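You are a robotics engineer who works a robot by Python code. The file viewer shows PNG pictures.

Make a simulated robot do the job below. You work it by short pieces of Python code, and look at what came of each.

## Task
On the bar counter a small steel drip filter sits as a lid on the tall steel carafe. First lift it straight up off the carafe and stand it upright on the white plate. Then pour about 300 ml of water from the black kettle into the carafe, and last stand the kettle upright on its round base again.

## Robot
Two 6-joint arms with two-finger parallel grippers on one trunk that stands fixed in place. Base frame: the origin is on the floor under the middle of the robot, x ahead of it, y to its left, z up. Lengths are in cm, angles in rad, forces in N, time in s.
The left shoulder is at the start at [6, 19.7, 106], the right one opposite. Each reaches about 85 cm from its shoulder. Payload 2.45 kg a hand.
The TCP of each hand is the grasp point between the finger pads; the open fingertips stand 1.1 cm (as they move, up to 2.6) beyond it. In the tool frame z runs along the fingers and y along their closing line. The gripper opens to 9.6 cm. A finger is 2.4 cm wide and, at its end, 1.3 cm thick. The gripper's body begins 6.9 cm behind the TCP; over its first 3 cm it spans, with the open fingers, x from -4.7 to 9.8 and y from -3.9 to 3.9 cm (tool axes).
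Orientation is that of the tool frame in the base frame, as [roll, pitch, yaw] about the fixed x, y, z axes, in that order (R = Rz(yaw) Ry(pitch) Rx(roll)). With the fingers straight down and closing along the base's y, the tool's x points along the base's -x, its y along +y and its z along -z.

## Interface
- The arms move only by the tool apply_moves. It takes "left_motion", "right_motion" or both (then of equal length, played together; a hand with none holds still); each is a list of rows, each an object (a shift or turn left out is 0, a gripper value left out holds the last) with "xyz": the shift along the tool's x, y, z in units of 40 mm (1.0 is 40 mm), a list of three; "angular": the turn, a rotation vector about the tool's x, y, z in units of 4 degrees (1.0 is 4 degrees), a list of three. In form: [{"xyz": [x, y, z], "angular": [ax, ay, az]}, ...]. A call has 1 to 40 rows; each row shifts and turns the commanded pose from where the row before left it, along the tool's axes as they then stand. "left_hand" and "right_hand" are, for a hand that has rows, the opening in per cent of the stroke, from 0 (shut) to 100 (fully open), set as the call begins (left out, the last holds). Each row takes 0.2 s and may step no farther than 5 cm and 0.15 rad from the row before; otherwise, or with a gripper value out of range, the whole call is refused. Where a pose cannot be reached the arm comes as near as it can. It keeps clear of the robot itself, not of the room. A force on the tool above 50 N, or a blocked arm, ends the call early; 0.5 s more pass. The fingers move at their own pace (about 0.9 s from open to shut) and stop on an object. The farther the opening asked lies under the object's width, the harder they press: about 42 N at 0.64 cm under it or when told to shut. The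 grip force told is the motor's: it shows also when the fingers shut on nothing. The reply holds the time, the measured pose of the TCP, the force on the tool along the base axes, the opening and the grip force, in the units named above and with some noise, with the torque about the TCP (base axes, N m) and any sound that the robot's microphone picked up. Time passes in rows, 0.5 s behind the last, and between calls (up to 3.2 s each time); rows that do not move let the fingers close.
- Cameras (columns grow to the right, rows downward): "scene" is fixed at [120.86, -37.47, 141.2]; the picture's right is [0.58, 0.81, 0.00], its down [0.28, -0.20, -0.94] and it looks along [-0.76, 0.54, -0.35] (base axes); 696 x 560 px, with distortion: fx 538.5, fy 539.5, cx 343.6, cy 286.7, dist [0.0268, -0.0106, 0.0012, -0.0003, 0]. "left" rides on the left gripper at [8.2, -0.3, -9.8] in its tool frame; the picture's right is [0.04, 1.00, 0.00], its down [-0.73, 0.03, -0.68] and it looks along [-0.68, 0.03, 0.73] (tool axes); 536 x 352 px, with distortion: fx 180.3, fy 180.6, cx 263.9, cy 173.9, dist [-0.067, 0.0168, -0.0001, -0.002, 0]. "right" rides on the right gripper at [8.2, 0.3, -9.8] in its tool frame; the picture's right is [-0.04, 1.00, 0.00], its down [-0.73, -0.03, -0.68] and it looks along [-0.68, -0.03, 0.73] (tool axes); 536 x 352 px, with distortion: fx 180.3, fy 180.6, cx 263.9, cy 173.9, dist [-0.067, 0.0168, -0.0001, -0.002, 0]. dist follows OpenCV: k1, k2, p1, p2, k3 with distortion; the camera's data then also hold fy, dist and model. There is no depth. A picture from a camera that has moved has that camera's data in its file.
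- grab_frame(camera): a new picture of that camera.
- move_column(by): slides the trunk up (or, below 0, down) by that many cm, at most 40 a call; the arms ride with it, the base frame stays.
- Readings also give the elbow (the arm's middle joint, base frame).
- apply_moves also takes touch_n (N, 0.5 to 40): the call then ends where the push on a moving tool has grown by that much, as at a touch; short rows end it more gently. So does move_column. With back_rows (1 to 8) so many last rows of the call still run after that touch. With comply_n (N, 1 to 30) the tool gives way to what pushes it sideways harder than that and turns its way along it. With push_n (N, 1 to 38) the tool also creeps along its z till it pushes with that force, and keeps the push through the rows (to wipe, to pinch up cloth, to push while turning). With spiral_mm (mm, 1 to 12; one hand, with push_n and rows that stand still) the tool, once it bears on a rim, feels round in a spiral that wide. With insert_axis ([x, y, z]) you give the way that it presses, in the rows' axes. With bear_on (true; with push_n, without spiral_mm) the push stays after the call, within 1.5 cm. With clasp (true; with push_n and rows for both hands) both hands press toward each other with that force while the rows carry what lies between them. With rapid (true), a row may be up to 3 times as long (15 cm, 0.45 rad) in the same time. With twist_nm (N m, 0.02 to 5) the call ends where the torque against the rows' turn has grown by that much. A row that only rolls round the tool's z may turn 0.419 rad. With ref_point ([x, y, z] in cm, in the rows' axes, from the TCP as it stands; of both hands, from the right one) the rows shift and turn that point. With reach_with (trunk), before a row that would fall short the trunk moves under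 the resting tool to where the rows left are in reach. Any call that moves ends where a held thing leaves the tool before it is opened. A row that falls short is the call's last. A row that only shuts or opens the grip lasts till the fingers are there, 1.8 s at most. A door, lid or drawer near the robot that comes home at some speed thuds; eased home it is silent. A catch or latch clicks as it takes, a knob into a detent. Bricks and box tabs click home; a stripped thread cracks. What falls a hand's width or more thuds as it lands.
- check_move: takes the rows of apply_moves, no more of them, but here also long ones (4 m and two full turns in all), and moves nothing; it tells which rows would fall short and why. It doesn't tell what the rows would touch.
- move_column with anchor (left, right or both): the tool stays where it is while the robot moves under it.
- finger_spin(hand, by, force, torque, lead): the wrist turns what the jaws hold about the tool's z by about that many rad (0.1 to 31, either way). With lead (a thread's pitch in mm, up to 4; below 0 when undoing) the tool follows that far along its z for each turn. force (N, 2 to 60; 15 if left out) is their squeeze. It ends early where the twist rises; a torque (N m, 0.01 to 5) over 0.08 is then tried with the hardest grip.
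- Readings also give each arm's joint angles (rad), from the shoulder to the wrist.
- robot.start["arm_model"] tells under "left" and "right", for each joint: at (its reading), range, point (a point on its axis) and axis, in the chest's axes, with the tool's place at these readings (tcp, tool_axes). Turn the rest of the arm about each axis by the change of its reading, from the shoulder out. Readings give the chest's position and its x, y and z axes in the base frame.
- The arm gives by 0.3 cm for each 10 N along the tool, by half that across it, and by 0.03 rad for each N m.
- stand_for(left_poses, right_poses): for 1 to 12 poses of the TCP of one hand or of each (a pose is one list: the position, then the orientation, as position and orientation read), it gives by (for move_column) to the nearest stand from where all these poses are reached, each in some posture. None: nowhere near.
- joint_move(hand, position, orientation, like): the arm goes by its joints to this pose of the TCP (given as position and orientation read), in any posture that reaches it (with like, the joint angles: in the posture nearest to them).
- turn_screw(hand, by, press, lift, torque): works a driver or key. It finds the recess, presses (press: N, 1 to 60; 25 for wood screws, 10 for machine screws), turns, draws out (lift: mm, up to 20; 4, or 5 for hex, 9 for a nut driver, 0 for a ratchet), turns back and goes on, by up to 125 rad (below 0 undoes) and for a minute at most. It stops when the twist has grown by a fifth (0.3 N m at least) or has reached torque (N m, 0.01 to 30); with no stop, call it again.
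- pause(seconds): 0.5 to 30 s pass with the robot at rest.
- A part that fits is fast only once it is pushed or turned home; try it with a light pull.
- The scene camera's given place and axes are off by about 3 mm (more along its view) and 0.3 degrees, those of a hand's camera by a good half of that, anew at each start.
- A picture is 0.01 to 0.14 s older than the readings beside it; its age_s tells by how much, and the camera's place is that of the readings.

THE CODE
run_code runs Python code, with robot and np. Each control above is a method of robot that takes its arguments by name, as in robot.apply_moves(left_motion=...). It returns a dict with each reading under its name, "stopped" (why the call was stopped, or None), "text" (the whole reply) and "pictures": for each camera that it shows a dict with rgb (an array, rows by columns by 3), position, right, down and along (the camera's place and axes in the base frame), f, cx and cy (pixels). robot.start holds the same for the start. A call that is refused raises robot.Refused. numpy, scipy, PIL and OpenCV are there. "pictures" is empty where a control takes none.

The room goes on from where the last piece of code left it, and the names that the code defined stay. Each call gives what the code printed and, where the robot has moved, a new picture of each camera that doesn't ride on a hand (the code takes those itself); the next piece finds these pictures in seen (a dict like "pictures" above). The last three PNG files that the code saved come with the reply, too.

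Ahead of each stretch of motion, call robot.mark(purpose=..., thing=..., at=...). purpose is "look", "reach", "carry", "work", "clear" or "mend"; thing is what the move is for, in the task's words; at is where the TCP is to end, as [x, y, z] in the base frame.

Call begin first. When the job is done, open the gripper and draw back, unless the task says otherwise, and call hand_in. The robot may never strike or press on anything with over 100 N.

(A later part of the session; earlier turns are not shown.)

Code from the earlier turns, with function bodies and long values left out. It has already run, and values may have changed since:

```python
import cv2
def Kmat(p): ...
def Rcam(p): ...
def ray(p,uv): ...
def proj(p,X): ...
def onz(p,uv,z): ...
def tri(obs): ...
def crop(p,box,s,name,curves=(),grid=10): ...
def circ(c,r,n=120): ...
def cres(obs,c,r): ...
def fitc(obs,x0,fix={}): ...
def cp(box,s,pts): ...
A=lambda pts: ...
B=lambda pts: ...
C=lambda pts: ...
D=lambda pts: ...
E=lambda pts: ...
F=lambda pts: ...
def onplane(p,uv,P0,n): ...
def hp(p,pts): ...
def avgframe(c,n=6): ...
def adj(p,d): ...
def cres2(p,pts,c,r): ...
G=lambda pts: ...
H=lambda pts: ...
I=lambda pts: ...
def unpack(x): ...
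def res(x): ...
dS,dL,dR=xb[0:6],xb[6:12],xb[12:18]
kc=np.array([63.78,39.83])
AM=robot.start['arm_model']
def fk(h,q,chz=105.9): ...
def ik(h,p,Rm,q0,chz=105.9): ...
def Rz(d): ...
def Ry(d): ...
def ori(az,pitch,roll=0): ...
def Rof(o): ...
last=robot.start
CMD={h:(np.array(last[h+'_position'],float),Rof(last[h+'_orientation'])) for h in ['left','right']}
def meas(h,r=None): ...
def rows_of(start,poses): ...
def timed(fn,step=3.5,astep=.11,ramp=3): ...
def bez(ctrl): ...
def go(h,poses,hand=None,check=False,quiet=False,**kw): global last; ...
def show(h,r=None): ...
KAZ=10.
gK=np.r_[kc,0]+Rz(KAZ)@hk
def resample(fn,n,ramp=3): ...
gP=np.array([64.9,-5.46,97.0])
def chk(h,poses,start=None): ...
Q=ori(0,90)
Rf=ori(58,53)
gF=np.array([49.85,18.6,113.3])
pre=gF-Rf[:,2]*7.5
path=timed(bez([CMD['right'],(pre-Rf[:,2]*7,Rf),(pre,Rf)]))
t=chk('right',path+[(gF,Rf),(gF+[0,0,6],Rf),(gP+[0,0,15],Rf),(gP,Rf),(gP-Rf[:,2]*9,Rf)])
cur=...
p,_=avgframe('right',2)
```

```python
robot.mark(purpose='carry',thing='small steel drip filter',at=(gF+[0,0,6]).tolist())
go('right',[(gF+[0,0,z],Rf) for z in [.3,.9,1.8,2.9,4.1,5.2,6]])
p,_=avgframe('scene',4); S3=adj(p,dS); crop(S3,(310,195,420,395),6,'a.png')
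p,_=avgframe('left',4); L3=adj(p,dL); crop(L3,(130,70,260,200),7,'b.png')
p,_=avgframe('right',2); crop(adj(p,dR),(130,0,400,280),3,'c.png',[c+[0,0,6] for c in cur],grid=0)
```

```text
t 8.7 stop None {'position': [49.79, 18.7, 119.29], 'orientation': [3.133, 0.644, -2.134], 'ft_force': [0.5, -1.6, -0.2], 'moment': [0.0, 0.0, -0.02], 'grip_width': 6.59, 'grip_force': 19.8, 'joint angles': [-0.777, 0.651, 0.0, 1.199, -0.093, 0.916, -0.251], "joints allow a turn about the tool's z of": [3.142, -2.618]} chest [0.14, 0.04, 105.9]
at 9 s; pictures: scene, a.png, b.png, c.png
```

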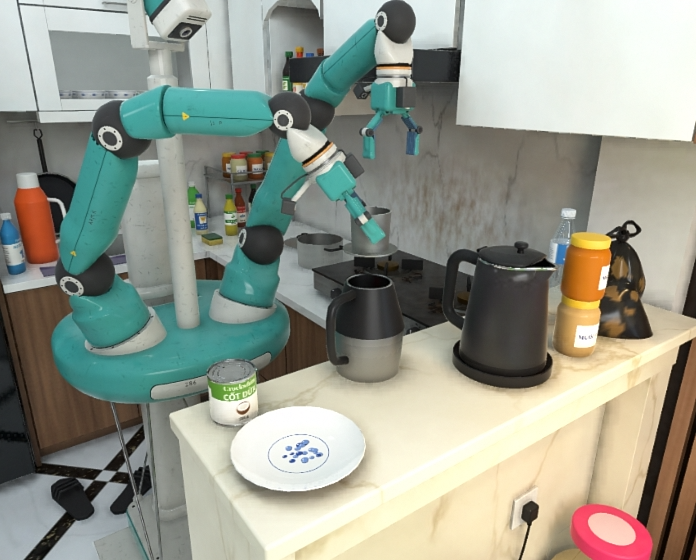

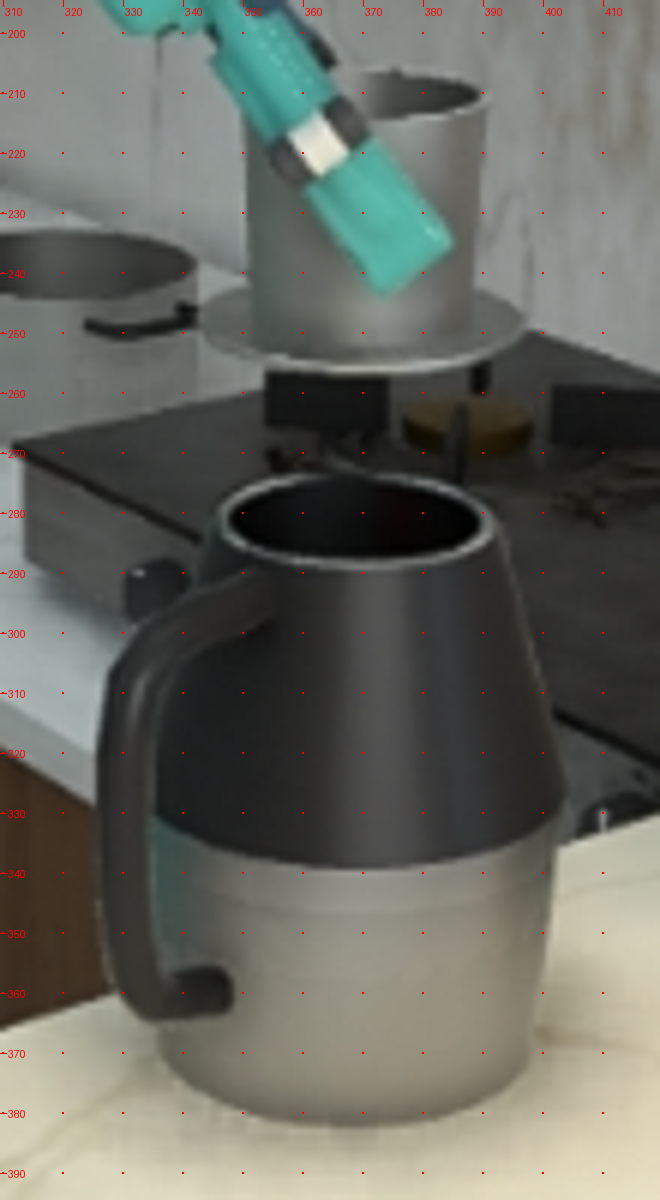

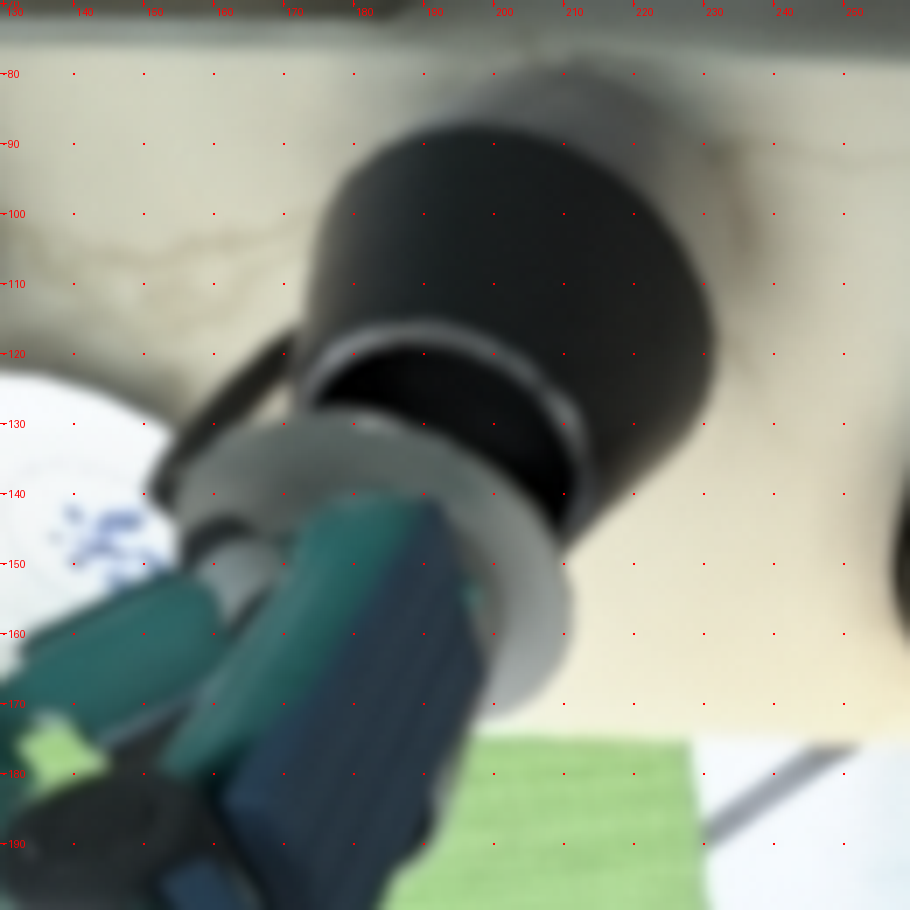

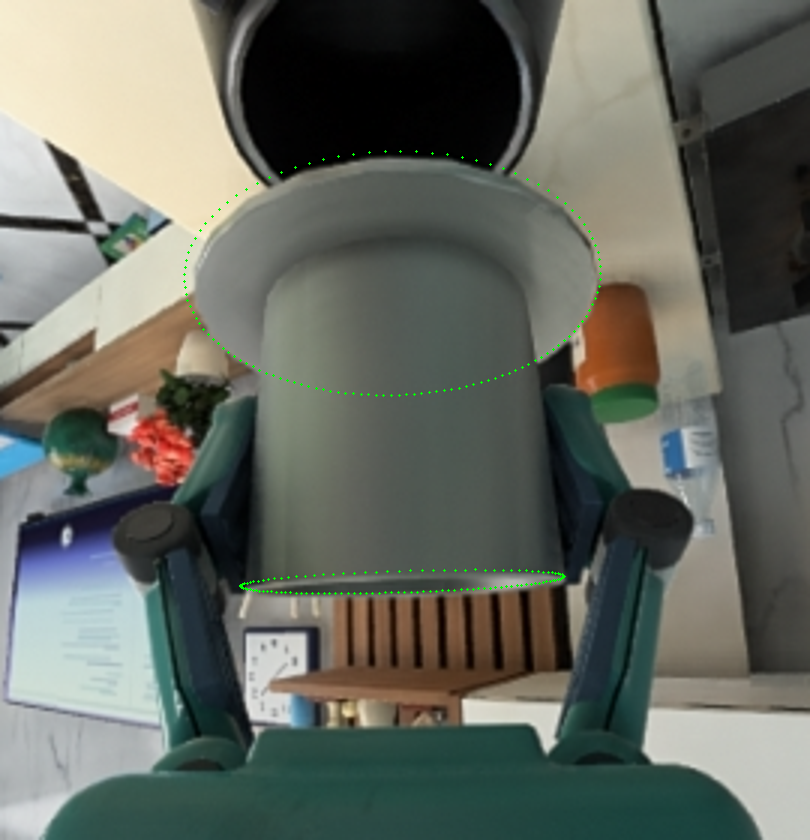

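```python
R4=adj(p,dR)
print('mouth',fitc([(S3,cp((310,195),6,[(227,520),(482,521),(355,477),(355,559),(280,550),(430,551)])),(L3,cp((130,70),7,[(318,395),(410,345),(500,375),(560,440),(574,490)])),(R4,cp((130,0),3,[(241,90),(520,90),(275,5),(480,5),(275,172),(498,160)]))],[49.85,18.6,108.9,3.7]))
gP=np.array([64.9,-5.46,97.0])
robot.mark(purpose='carry',thing='small steel drip filter',at=gP.tolist())
c0=CMD['right'][0]
path=timed(bez([CMD['right'],(np.array([59,3.5,120.]),Rf),(np.array([64.9,-5.46,115.]),Rf),(gP+[0,0,1.6],Rf)]),step=3.2)
go('right',path)
p,_=avgframe('scene',3); crop(adj(p,dS),(195,330,380,505),5,'a.png',grid=0)
p,_=avgframe('right',2); crop(adj(p,dR),(100,0,430,280),3,'c.png',[circ([64.9,-5.46,92.45],4.3),circ([64.9,-5.46,93.9],9.5)],grid=0)
```

```text
mouth (array([ 50.04,  18.55, 109.14,   3.7 ]), 0.3)
t 12.2 stop None {'position': [64.73, -5.54, 98.57], 'orientation': [-3.14, 0.643, -2.124], 'ft_force': [0.7, 0.2, -1.2], 'moment': [0.03, 0.01, -0.01], 'grip_width': 6.59, 'grip_force': 19.9, 'joint angles': [-0.122, 0.784, 0.0, 1.358, 0.271, 0.667, -1.136], "joints allow a turn about the tool's z of": [4.014, -1.745]} chest [0.16, 0.03, 105.9]
at 12 s; pictures: scene, a.png, c.png
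```

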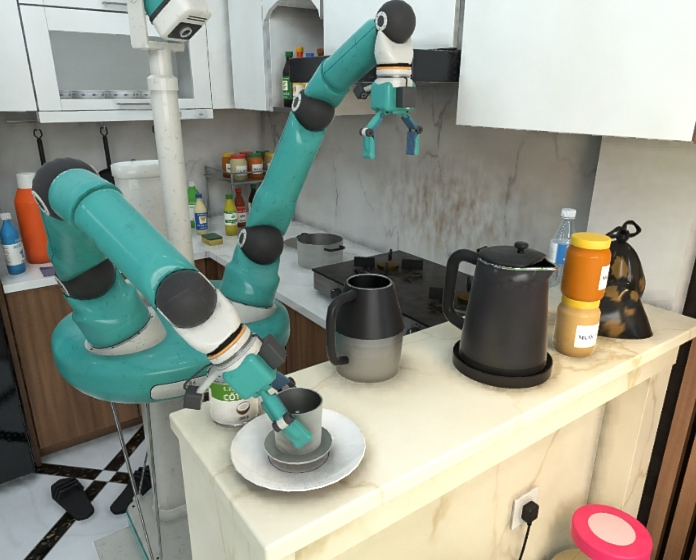

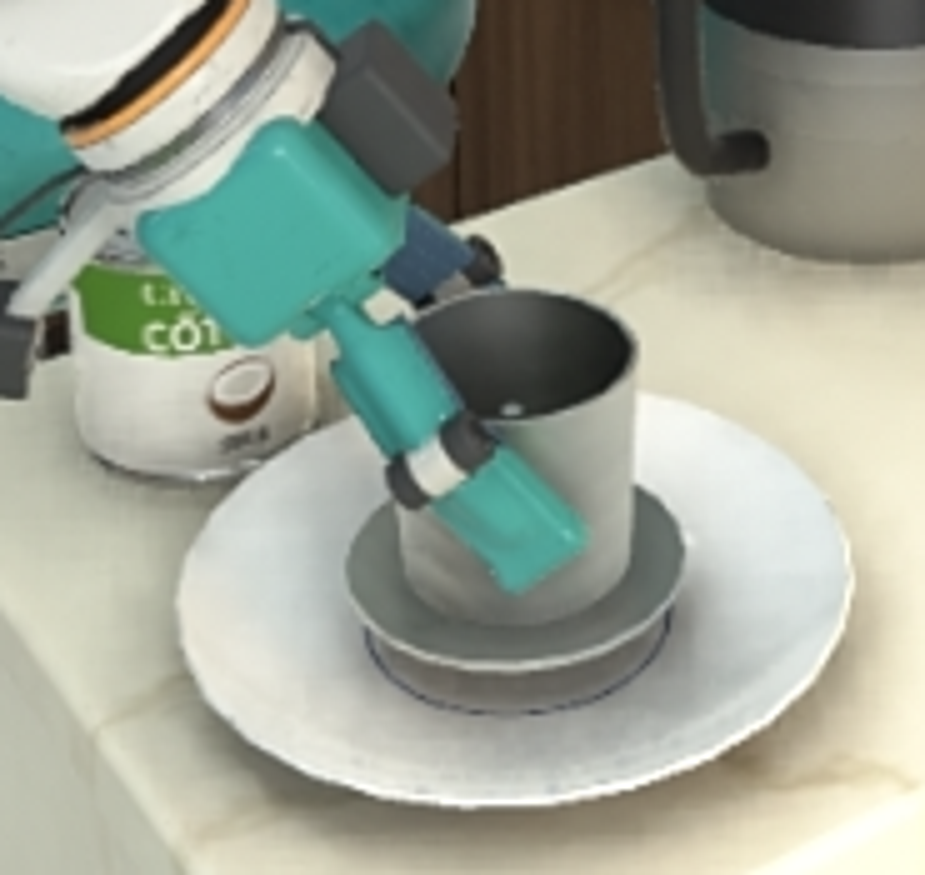

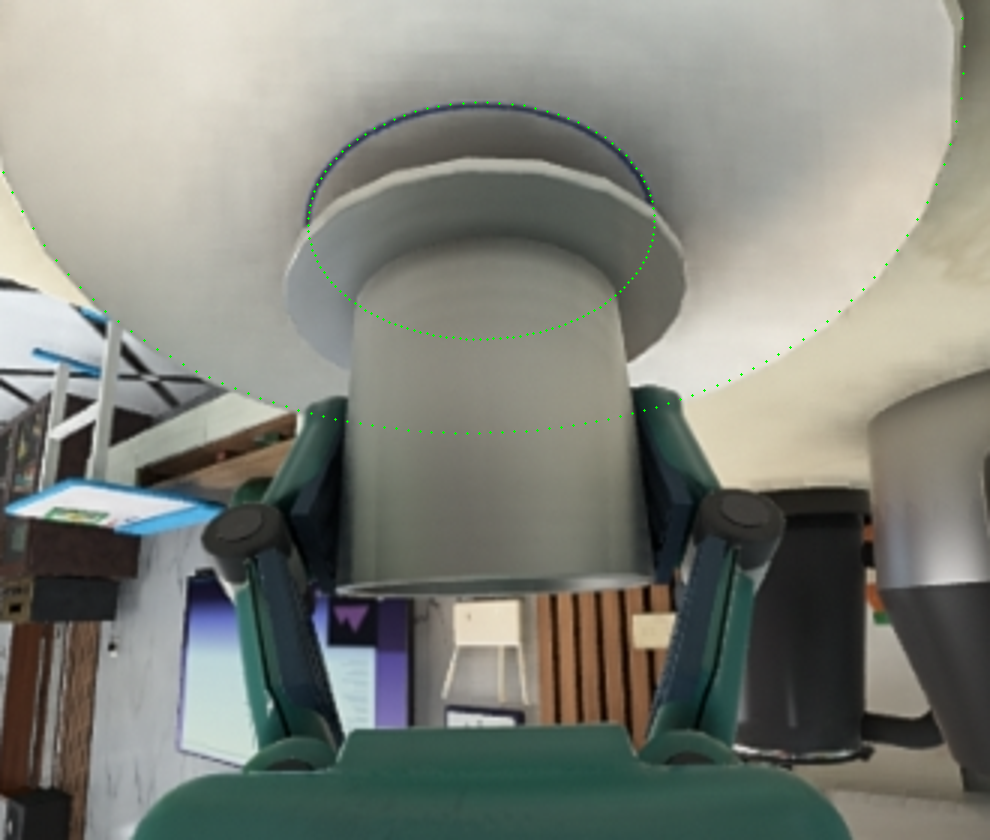

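```python
c0=CMD['right'][0]
go('right',[(c0-[0,0,z],Rf) for z in [.4,.8,1.1,1.3,1.5,1.7,1.9,2.1,2.3]],touch_n=2.5)
print(last['text'][:200])
p,_=avgframe('scene',3); crop(adj(p,dS),(195,330,380,505),5,'a.png',grid=0)
p,_=avgframe('right',2); crop(adj(p,dR),(100,0,430,280),3,'c.png',grid=0)
```

```text
t 14.5 stop stopped in row 9 (right hand): the force on the tool changed by as much as was asked; the commanded pose now lies on the row's line, as far along as the tool got {'position': [64.96, -5.35, 96.96], 'orientation': [-3.14, 0.643, -2.124], 'ft_force': [0.0, 0.0, -1.2], 'moment': [0.0, 0.01, 0.0], 'grip_width': 6.59, 'grip_force': 20.1, 'joint angles': [-0.112, 0.806, 0.0, 1.374, 0.288, 0.632, -1.168], "joints allow a turn about the tool's z of": [4.189, -1.745]} chest [0.15, 0.03, 105.9]
time: 14.5
left_position: [39.38, 31.89, 129.93]
left_orientation: [3.141, 0.003, -3.141]
left_ft_force: [-0.2, -0.7, 0.2]
left_moment: [-0.02, 0.02, 0.01]
left_grip_width: 9.61
left_grip_force: 0.1
l
at 14 s; pictures: scene, a.png, c.png
```

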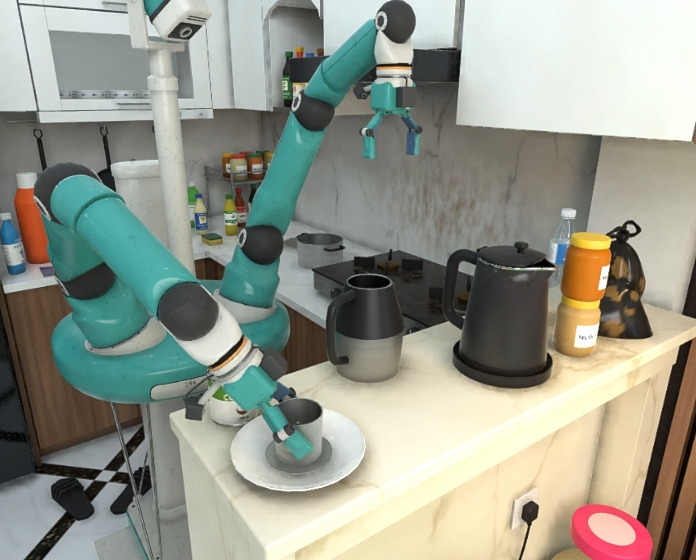

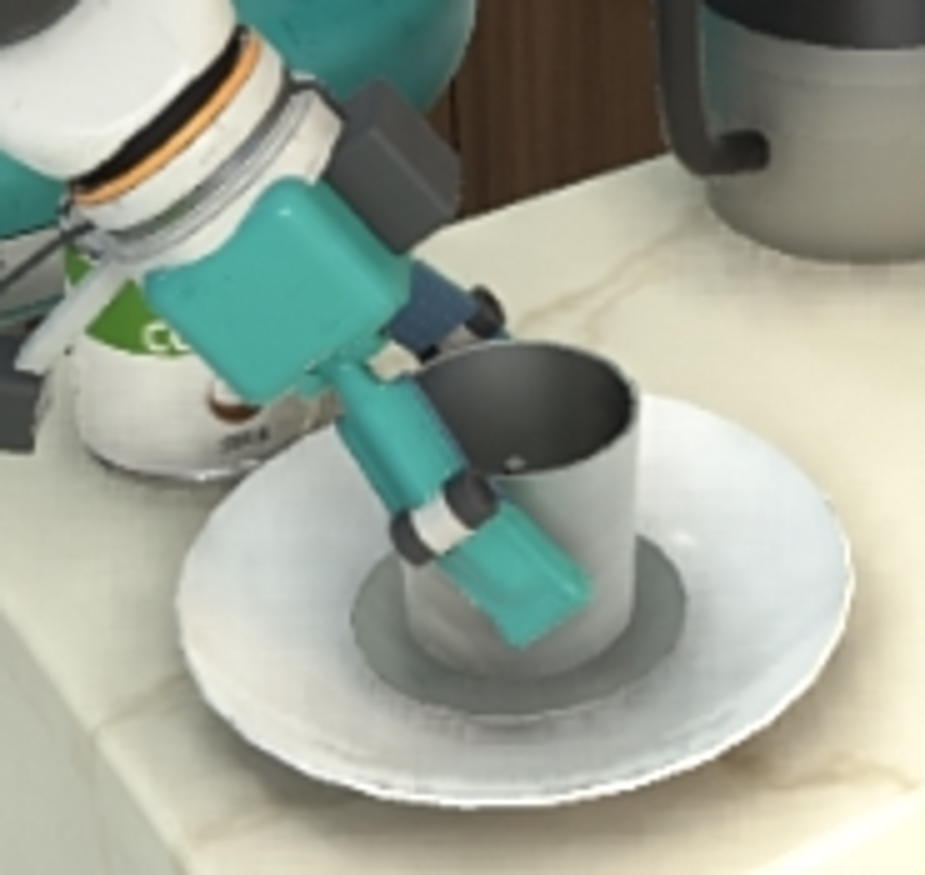

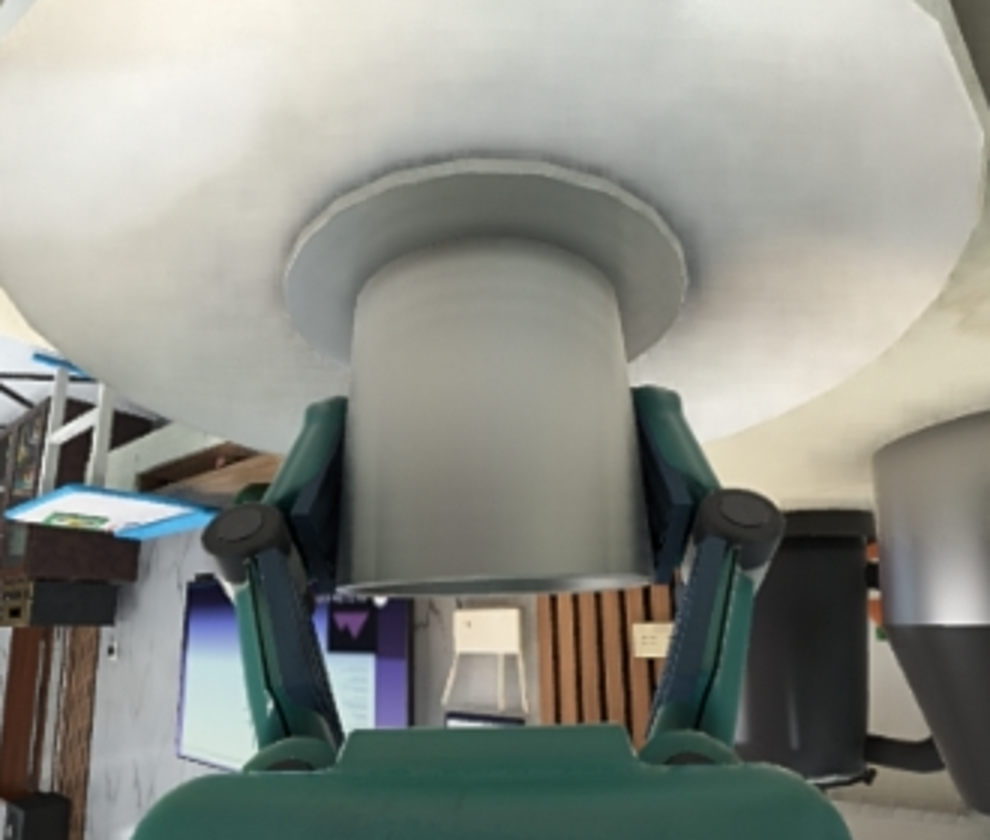

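```python
c0=CMD['right'][0]; CMD['right']=(c0,Rf)
rest=np.array([57,-13,115.])
robot.mark(purpose='clear',thing='small steel drip filter',at=rest.tolist())
go('right',[CMD['right']]*4+timed(bez([CMD['right'],(c0-Rf[:,2]*9,Rf),(rest,Rf)]),step=3.2),hand=100)
KP=56; Rk=ori(KAZ,KP); preK=gK-Rk[:,2]*8.5
CMD['left']=(np.array([39.37,31.88,129.93]),CMD['left'][1])
lp=timed(bez([CMD['left'],(preK-Rk[:,2]*7,Rk),(preK,Rk)]))
t=chk('left',lp+[(gK,Rk)]); print(t)
if t.startswith('every'):
    robot.mark(purpose='reach',thing='black kettle',at=gK.tolist())
    go('left',lp,hand=65)
    p,_=avgframe('left',4); L4=adj(p,dL)
    def kpts(pts,az=KAZ): return np.r_[kc,0]+np.array(pts,float)@Rz(az).T
    hc=[kpts([(-12.5,y,z) for z in np.arange(100,109.1,.5)]) for y in (-1.3,0,1.3)]
    crop(L4,(170,40,360,240),5,'a.png',hc+[circ([*kc,112.96],6),circ([*kc,94.3],8.86)],grid=20)
    p,_=avgframe('right',3); R5=adj(p,dR); crop(R5,(200,40,440,220),5,'b.png',hc+[circ([49.9,18.6,109],3.7)],grid=20)
```

```text
t 18.2 stop None {'position': [56.96, -13.12, 114.84], 'orientation': [-3.14, 0.643, -2.124], 'ft_force': [0.0, 0.4, -1.0], 'moment': [-0.02, -0.04, -0.03], 'grip_width': 9.6, 'grip_force': 0.0, 'joint angles': [-0.108, 0.372, 0.0, 1.429, 0.202, 1.0, -1.047], "joints allow a turn about the tool's z of": [4.014, -1.92]} chest [0.16, 0.03, 105.9]
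every row is in reach
t 21.1 stop None {'position': [46.64, 36.7, 112.98], 'orientation': [3.14, 0.591, -2.971], 'ft_force': [0.2, -0.8, 0.1], 'moment': [-0.01, -0.03, 0.03], 'grip_width': 6.2, 'grip_force': 0.0, 'joint angles': [0.18, -0.093, 0.0, 1.944, -0.461, 0.656, 0.161], "joints allow a turn about the tool's z of": [3.142, -2.793]} chest [0.14, 0.03, 105.9]
at 21 s; pictures: scene, a.png, b.png
```

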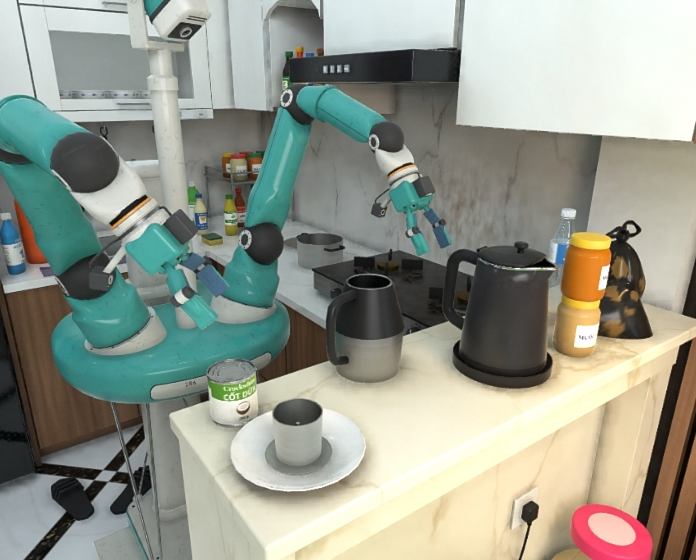

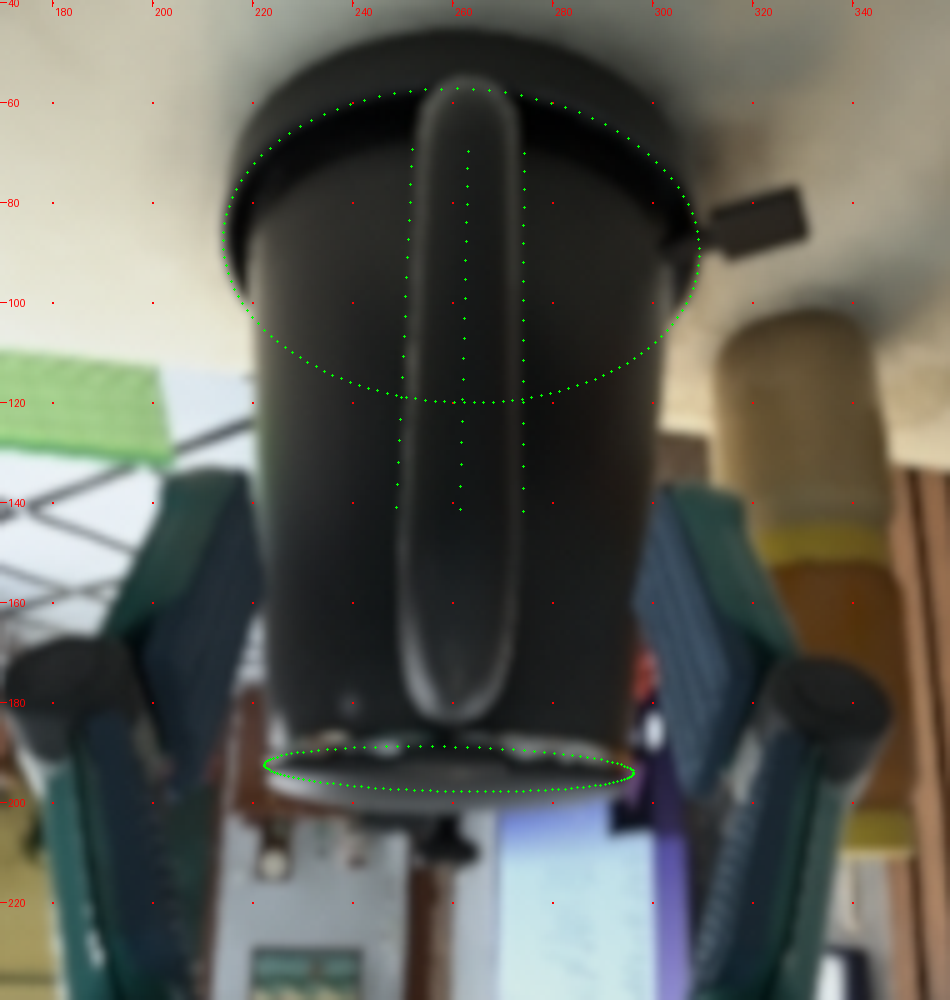

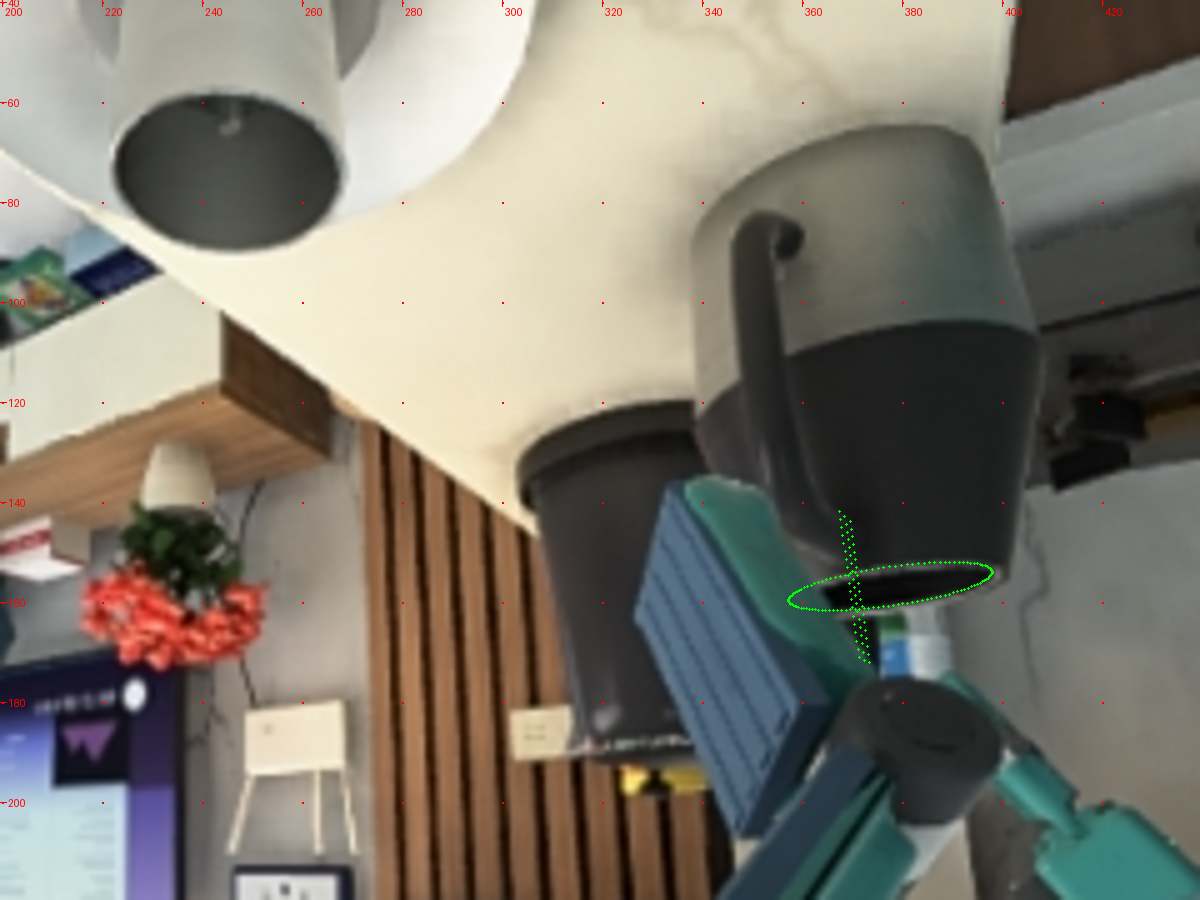

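```python
CMD['left']=(CMD['left'][0]+[-.08,-.06,-.03],Rk)
go('left',timed(bez([CMD['left'],(gK,Rk)]),step=2.2,ramp=2)+[(gK,Rk)]*2)
go('left',[CMD['left']]*5,hand=0)
p,_=avgframe('left',4); Lg=adj(p,dL); crop(Lg,(130,20,400,280),3,'a.png',hc+[circ([*kc,112.96],6),circ([*kc,94.3],8.86)],grid=20)
p,_=avgframe('scene',4); Sg=adj(p,dS); crop(Sg,(390,195,580,395),5,'b.png',grid=0)
```

```text
t 22.9 stop None {'position': [51.41, 37.55, 106.16], 'orientation': [3.138, 0.591, -2.969], 'ft_force': [0.0, 0.4, -0.2], 'mean force': [0.25, 0.15, -0.1], 'moment': [0.03, 0.0, 0.0], 'grip_width': 6.2, 'grip_force': 0.0, 'joint angles': [0.248, 0.112, 0.0, 1.937, -0.552, 0.454, 0.237], "joints allow a turn about the tool's z of": [3.142, -2.793]} chest [0.15, 0.04, 105.9]
t 24.7 stop None {'position': [51.4, 37.53, 106.17], 'orientation': [3.139, 0.591, -2.969], 'ft_force': [-0.7, -0.5, 0.2], 'mean force': [-0.73, -0.13, 0.4], 'moment': [-0.04, -0.01, 0.02], 'grip_width': 2.26, 'grip_force': 42.0, 'joint angles': [0.246, 0.112, 0.0, 1.936, -0.552, 0.457, 0.239], "joints allow a turn about the tool's z of": [3.142, -2.793]} chest [0.13, 0.03, 105.9]
at 25 s; pictures: scene, a.png, b.png
```

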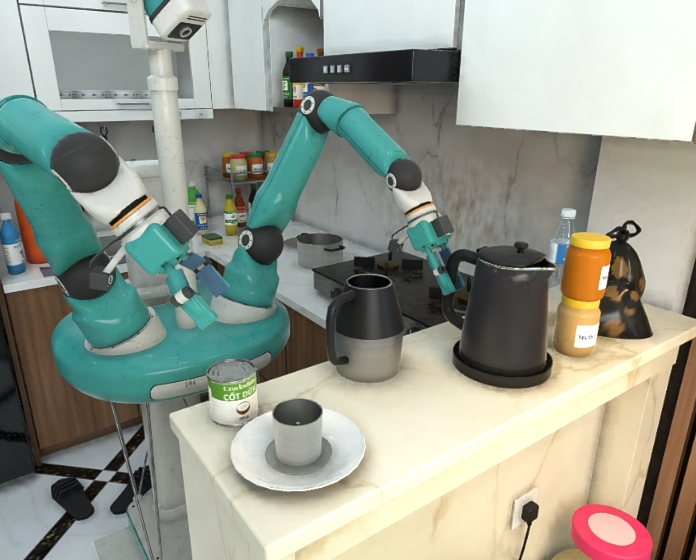

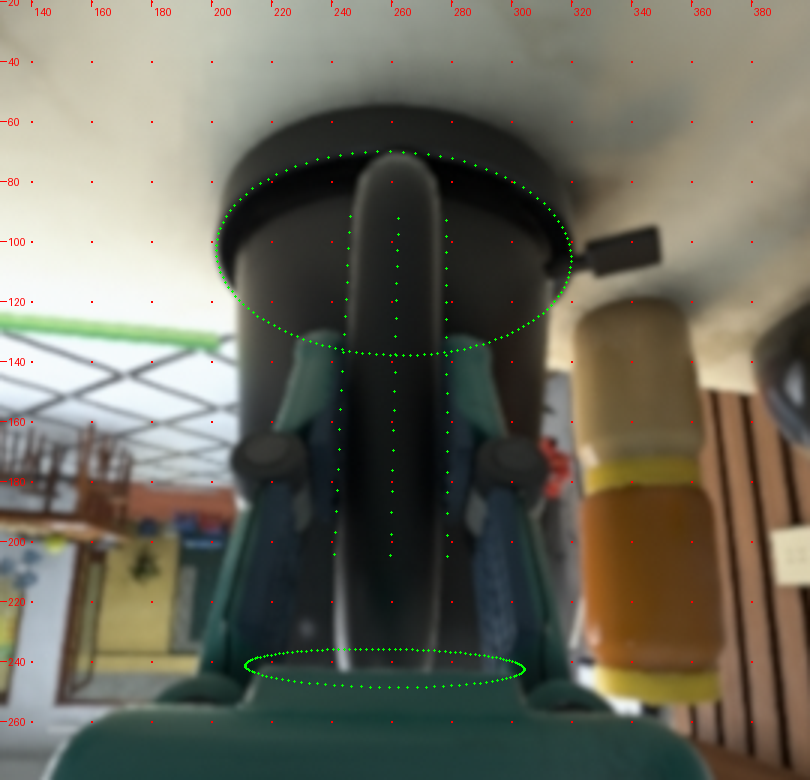

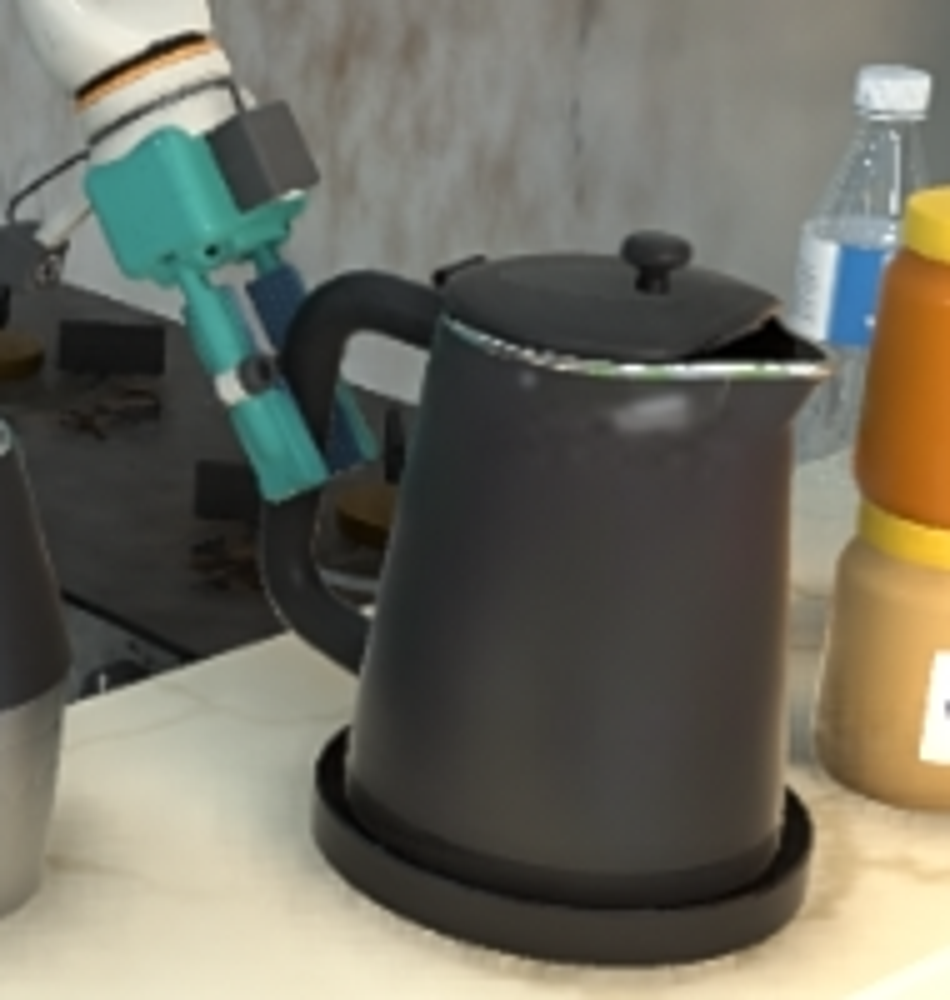

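```python
grasp_meas=meas('left')
robot.mark(purpose='carry',thing='black kettle',at=(gK+[0,0,7.4]).tolist())
ps=[(gK+[0,0,z],ori(KAZ,KP-a)) for z,a in [(.15,.7),(.4,1.5),(.8,2),(1.3,2),(1.8,2)]]
go('left',ps+[ps[-1]]*4)
p,_=avgframe('left',4); L5=adj(p,dL); crop(L5,(130,20,400,280),3,'a.png',grid=20)
p,_=avgframe('scene',4); S5=adj(p,dS); crop(S5,(390,195,580,395),5,'b.png',grid=0)
```

```text
t 26.6 stop None {'position': [51.36, 37.58, 107.93], 'orientation': [3.142, 0.625, -2.969], 'ft_force': [0.7, 0.5, -6.6], 'mean force': [0.86, -0.05, -6.99], 'moment': [-0.06, 0.08, -0.04], 'grip_width': 2.26, 'grip_force': 42.0, 'joint angles': [0.236, 0.08, 0.0, 1.929, -0.536, 0.463, 0.223], "joints allow a turn about the tool's z of": [3.142, -2.793]} chest [0.16, 0.11, 105.82]
at 27 s; pictures: scene, a.png, b.png
```

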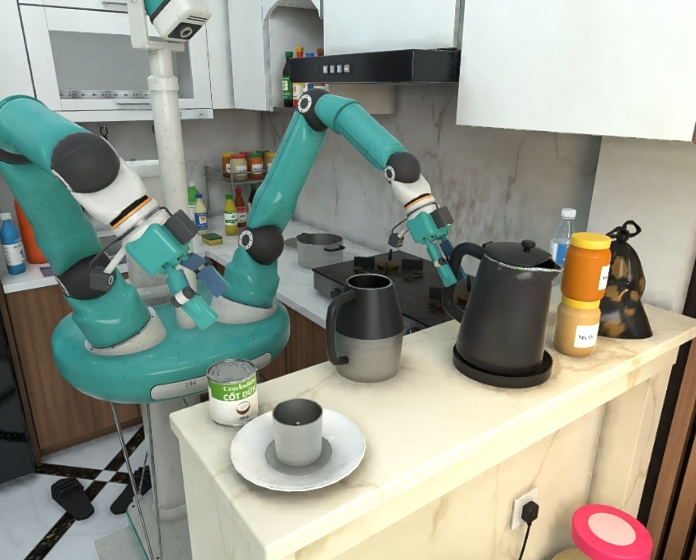

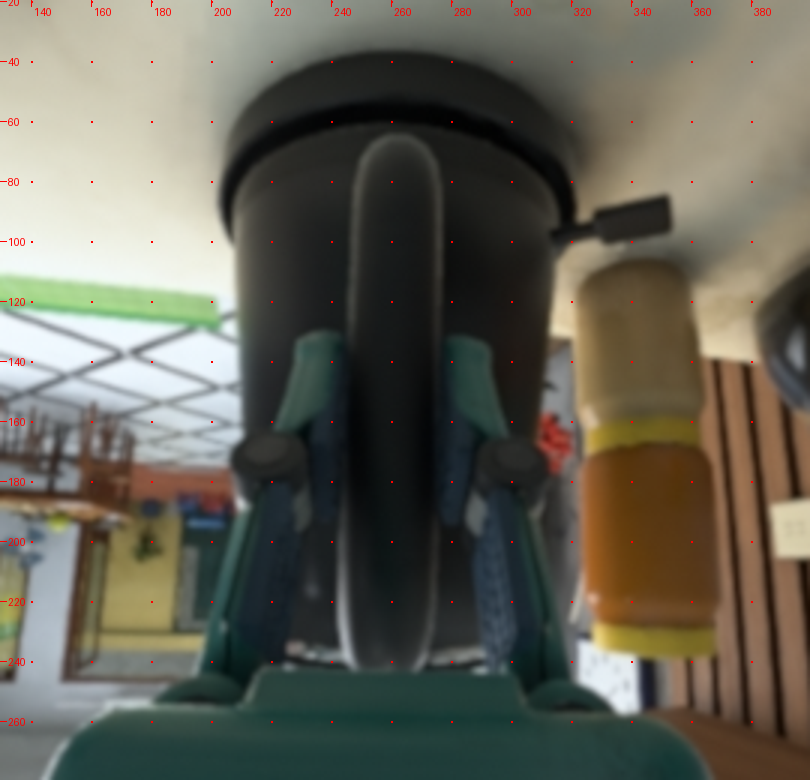

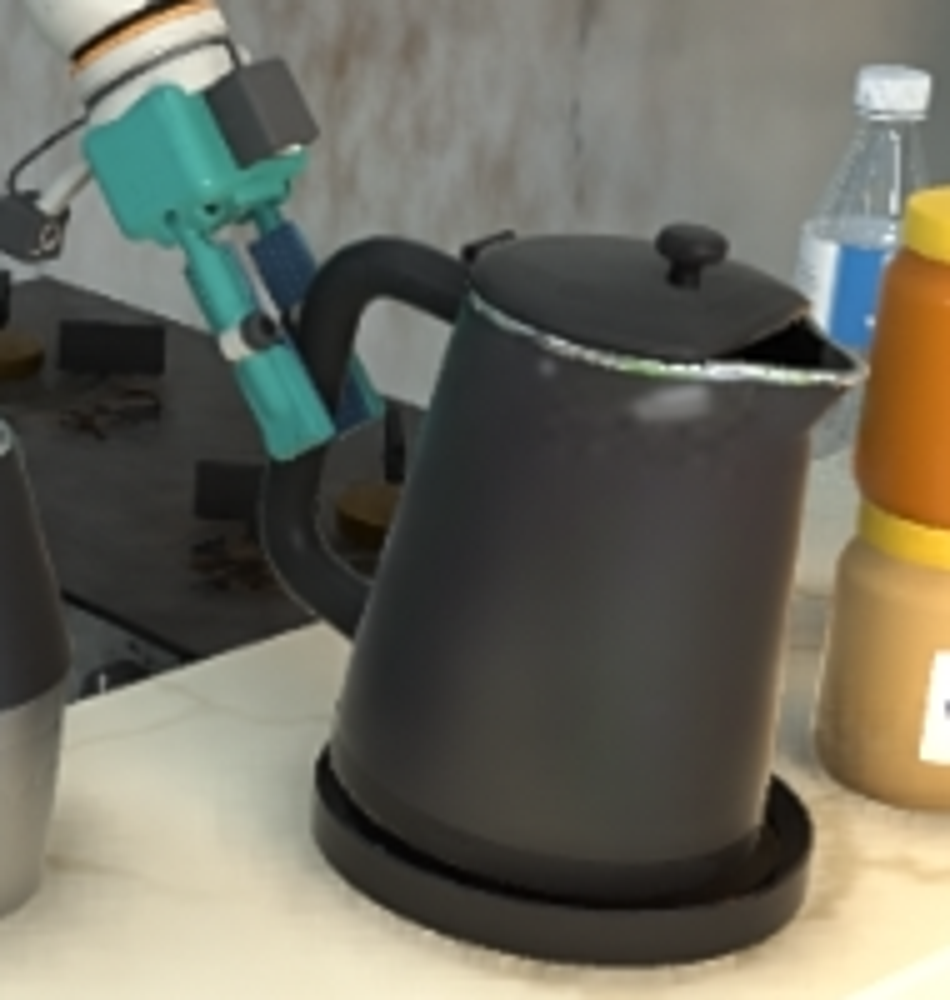

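```python
a=np.radians(KAZ); u=np.array([np.cos(a),np.sin(a),0]); n=np.array([-u[1],u[0],0])
def track(p0,p1,uv,w=7,sr=14,ang=0):
    s=4
    g=lambda p:cv2.resize(cv2.cvtColor(p['rgb'],cv2.COLOR_RGB2GRAY).astype(np.float32),None,fx=s,fy=s,interpolation=cv2.INTER_CUBIC)
    a,b=g(p0),g(p1); x,y=int(round((uv[0]+.5)*s)),int(round((uv[1]+.5)*s))
    if ang: a=cv2.warpAffine(a,cv2.getRotationMatrix2D((x,y),ang,1),a.shape[::-1])
    m=cv2.matchTemplate(b[y-(w+sr)*s:y+(w+sr)*s,x-(w+sr)*s:x+(w+sr)*s],a[y-w*s:y+w*s,x-w*s:x+w*s],cv2.TM_CCOEFF_NORMED)
    _,v,_,l=cv2.minMaxLoc(m); return (uv[0]+l[0]/s-sr,uv[1]+l[1]/s-sr),v
J=lambda pts:cp((390,195),5,pts)
A0=[];A1=[]
for uv in J([(657,250),(460,268),(360,285),(815,370),(290,600)]):
    uv1,v=track(Sg,S5,uv,ang=-4)
    f=lambda p,q:(lambda X:np.array([(X-np.r_[kc,0])@u,X[2]]))(onplane(p,q,np.r_[kc,0],n))
    A0.append(f(Sg,uv));A1.append(f(S5,uv1)); print(np.round(uv,1),np.round(uv1,1),round(v,2),A0[-1],A1[-1]-A0[-1])
A0=np.array(A0);A1=np.array(A1)
z0=A0[:,0]+1j*A0[:,1];z1=A1[:,0]+1j*A1[:,1]
r=np.vdot(z0-z0.mean(),z1-z1.mean());r/=abs(r);t=z1.mean()-r*z0.mean(); print('kettle turn',np.degrees(np.angle(r)),abs(r*z0+t-z1))
h0=-12.55+106.15j; h1=-12.6+107.93j; rh=np.exp(1j*.034); th=h1-rh*h0
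print('pivot',(th-t)/(r-rh),'front bottom edge moves',r*(7.8+93.5j)+t-(7.8+93.5j))
crop(S5,(420,235,490,325),12,'a.png',grid=0); crop(L5,(200,110,320,260),7,'b.png',grid=0)
```

```text
[520.9 244.5] [528.2 243.2] 0.99 [  1.29 115.67] [1.27 0.47]
[481.5 248.1] [487.5 243.1] 0.98 [ -6.21 113.49] [1.12 1.17]
[461.5 251.5] [466.2 244.5] 0.99 [-10.36 111.98] [0.9  1.56]
[552.5 268.5] [557.8 270.2] 0.88 [  7.34 112.71] [ 0.91 -0.09]
[447.5 314.5] [454.  313.2] 0.68 [-12.42  98.36] [1.48 0.72]
kettle turn -1.5472011131452372 [0.14 0.36 0.68 0.62 0.72]
pivot (-25.47512196487179+88.60185352285856j) front bottom edge moves (0.6741128844761279+0.450542611297422j)
at 27 s; pictures: a.png, b.png
```

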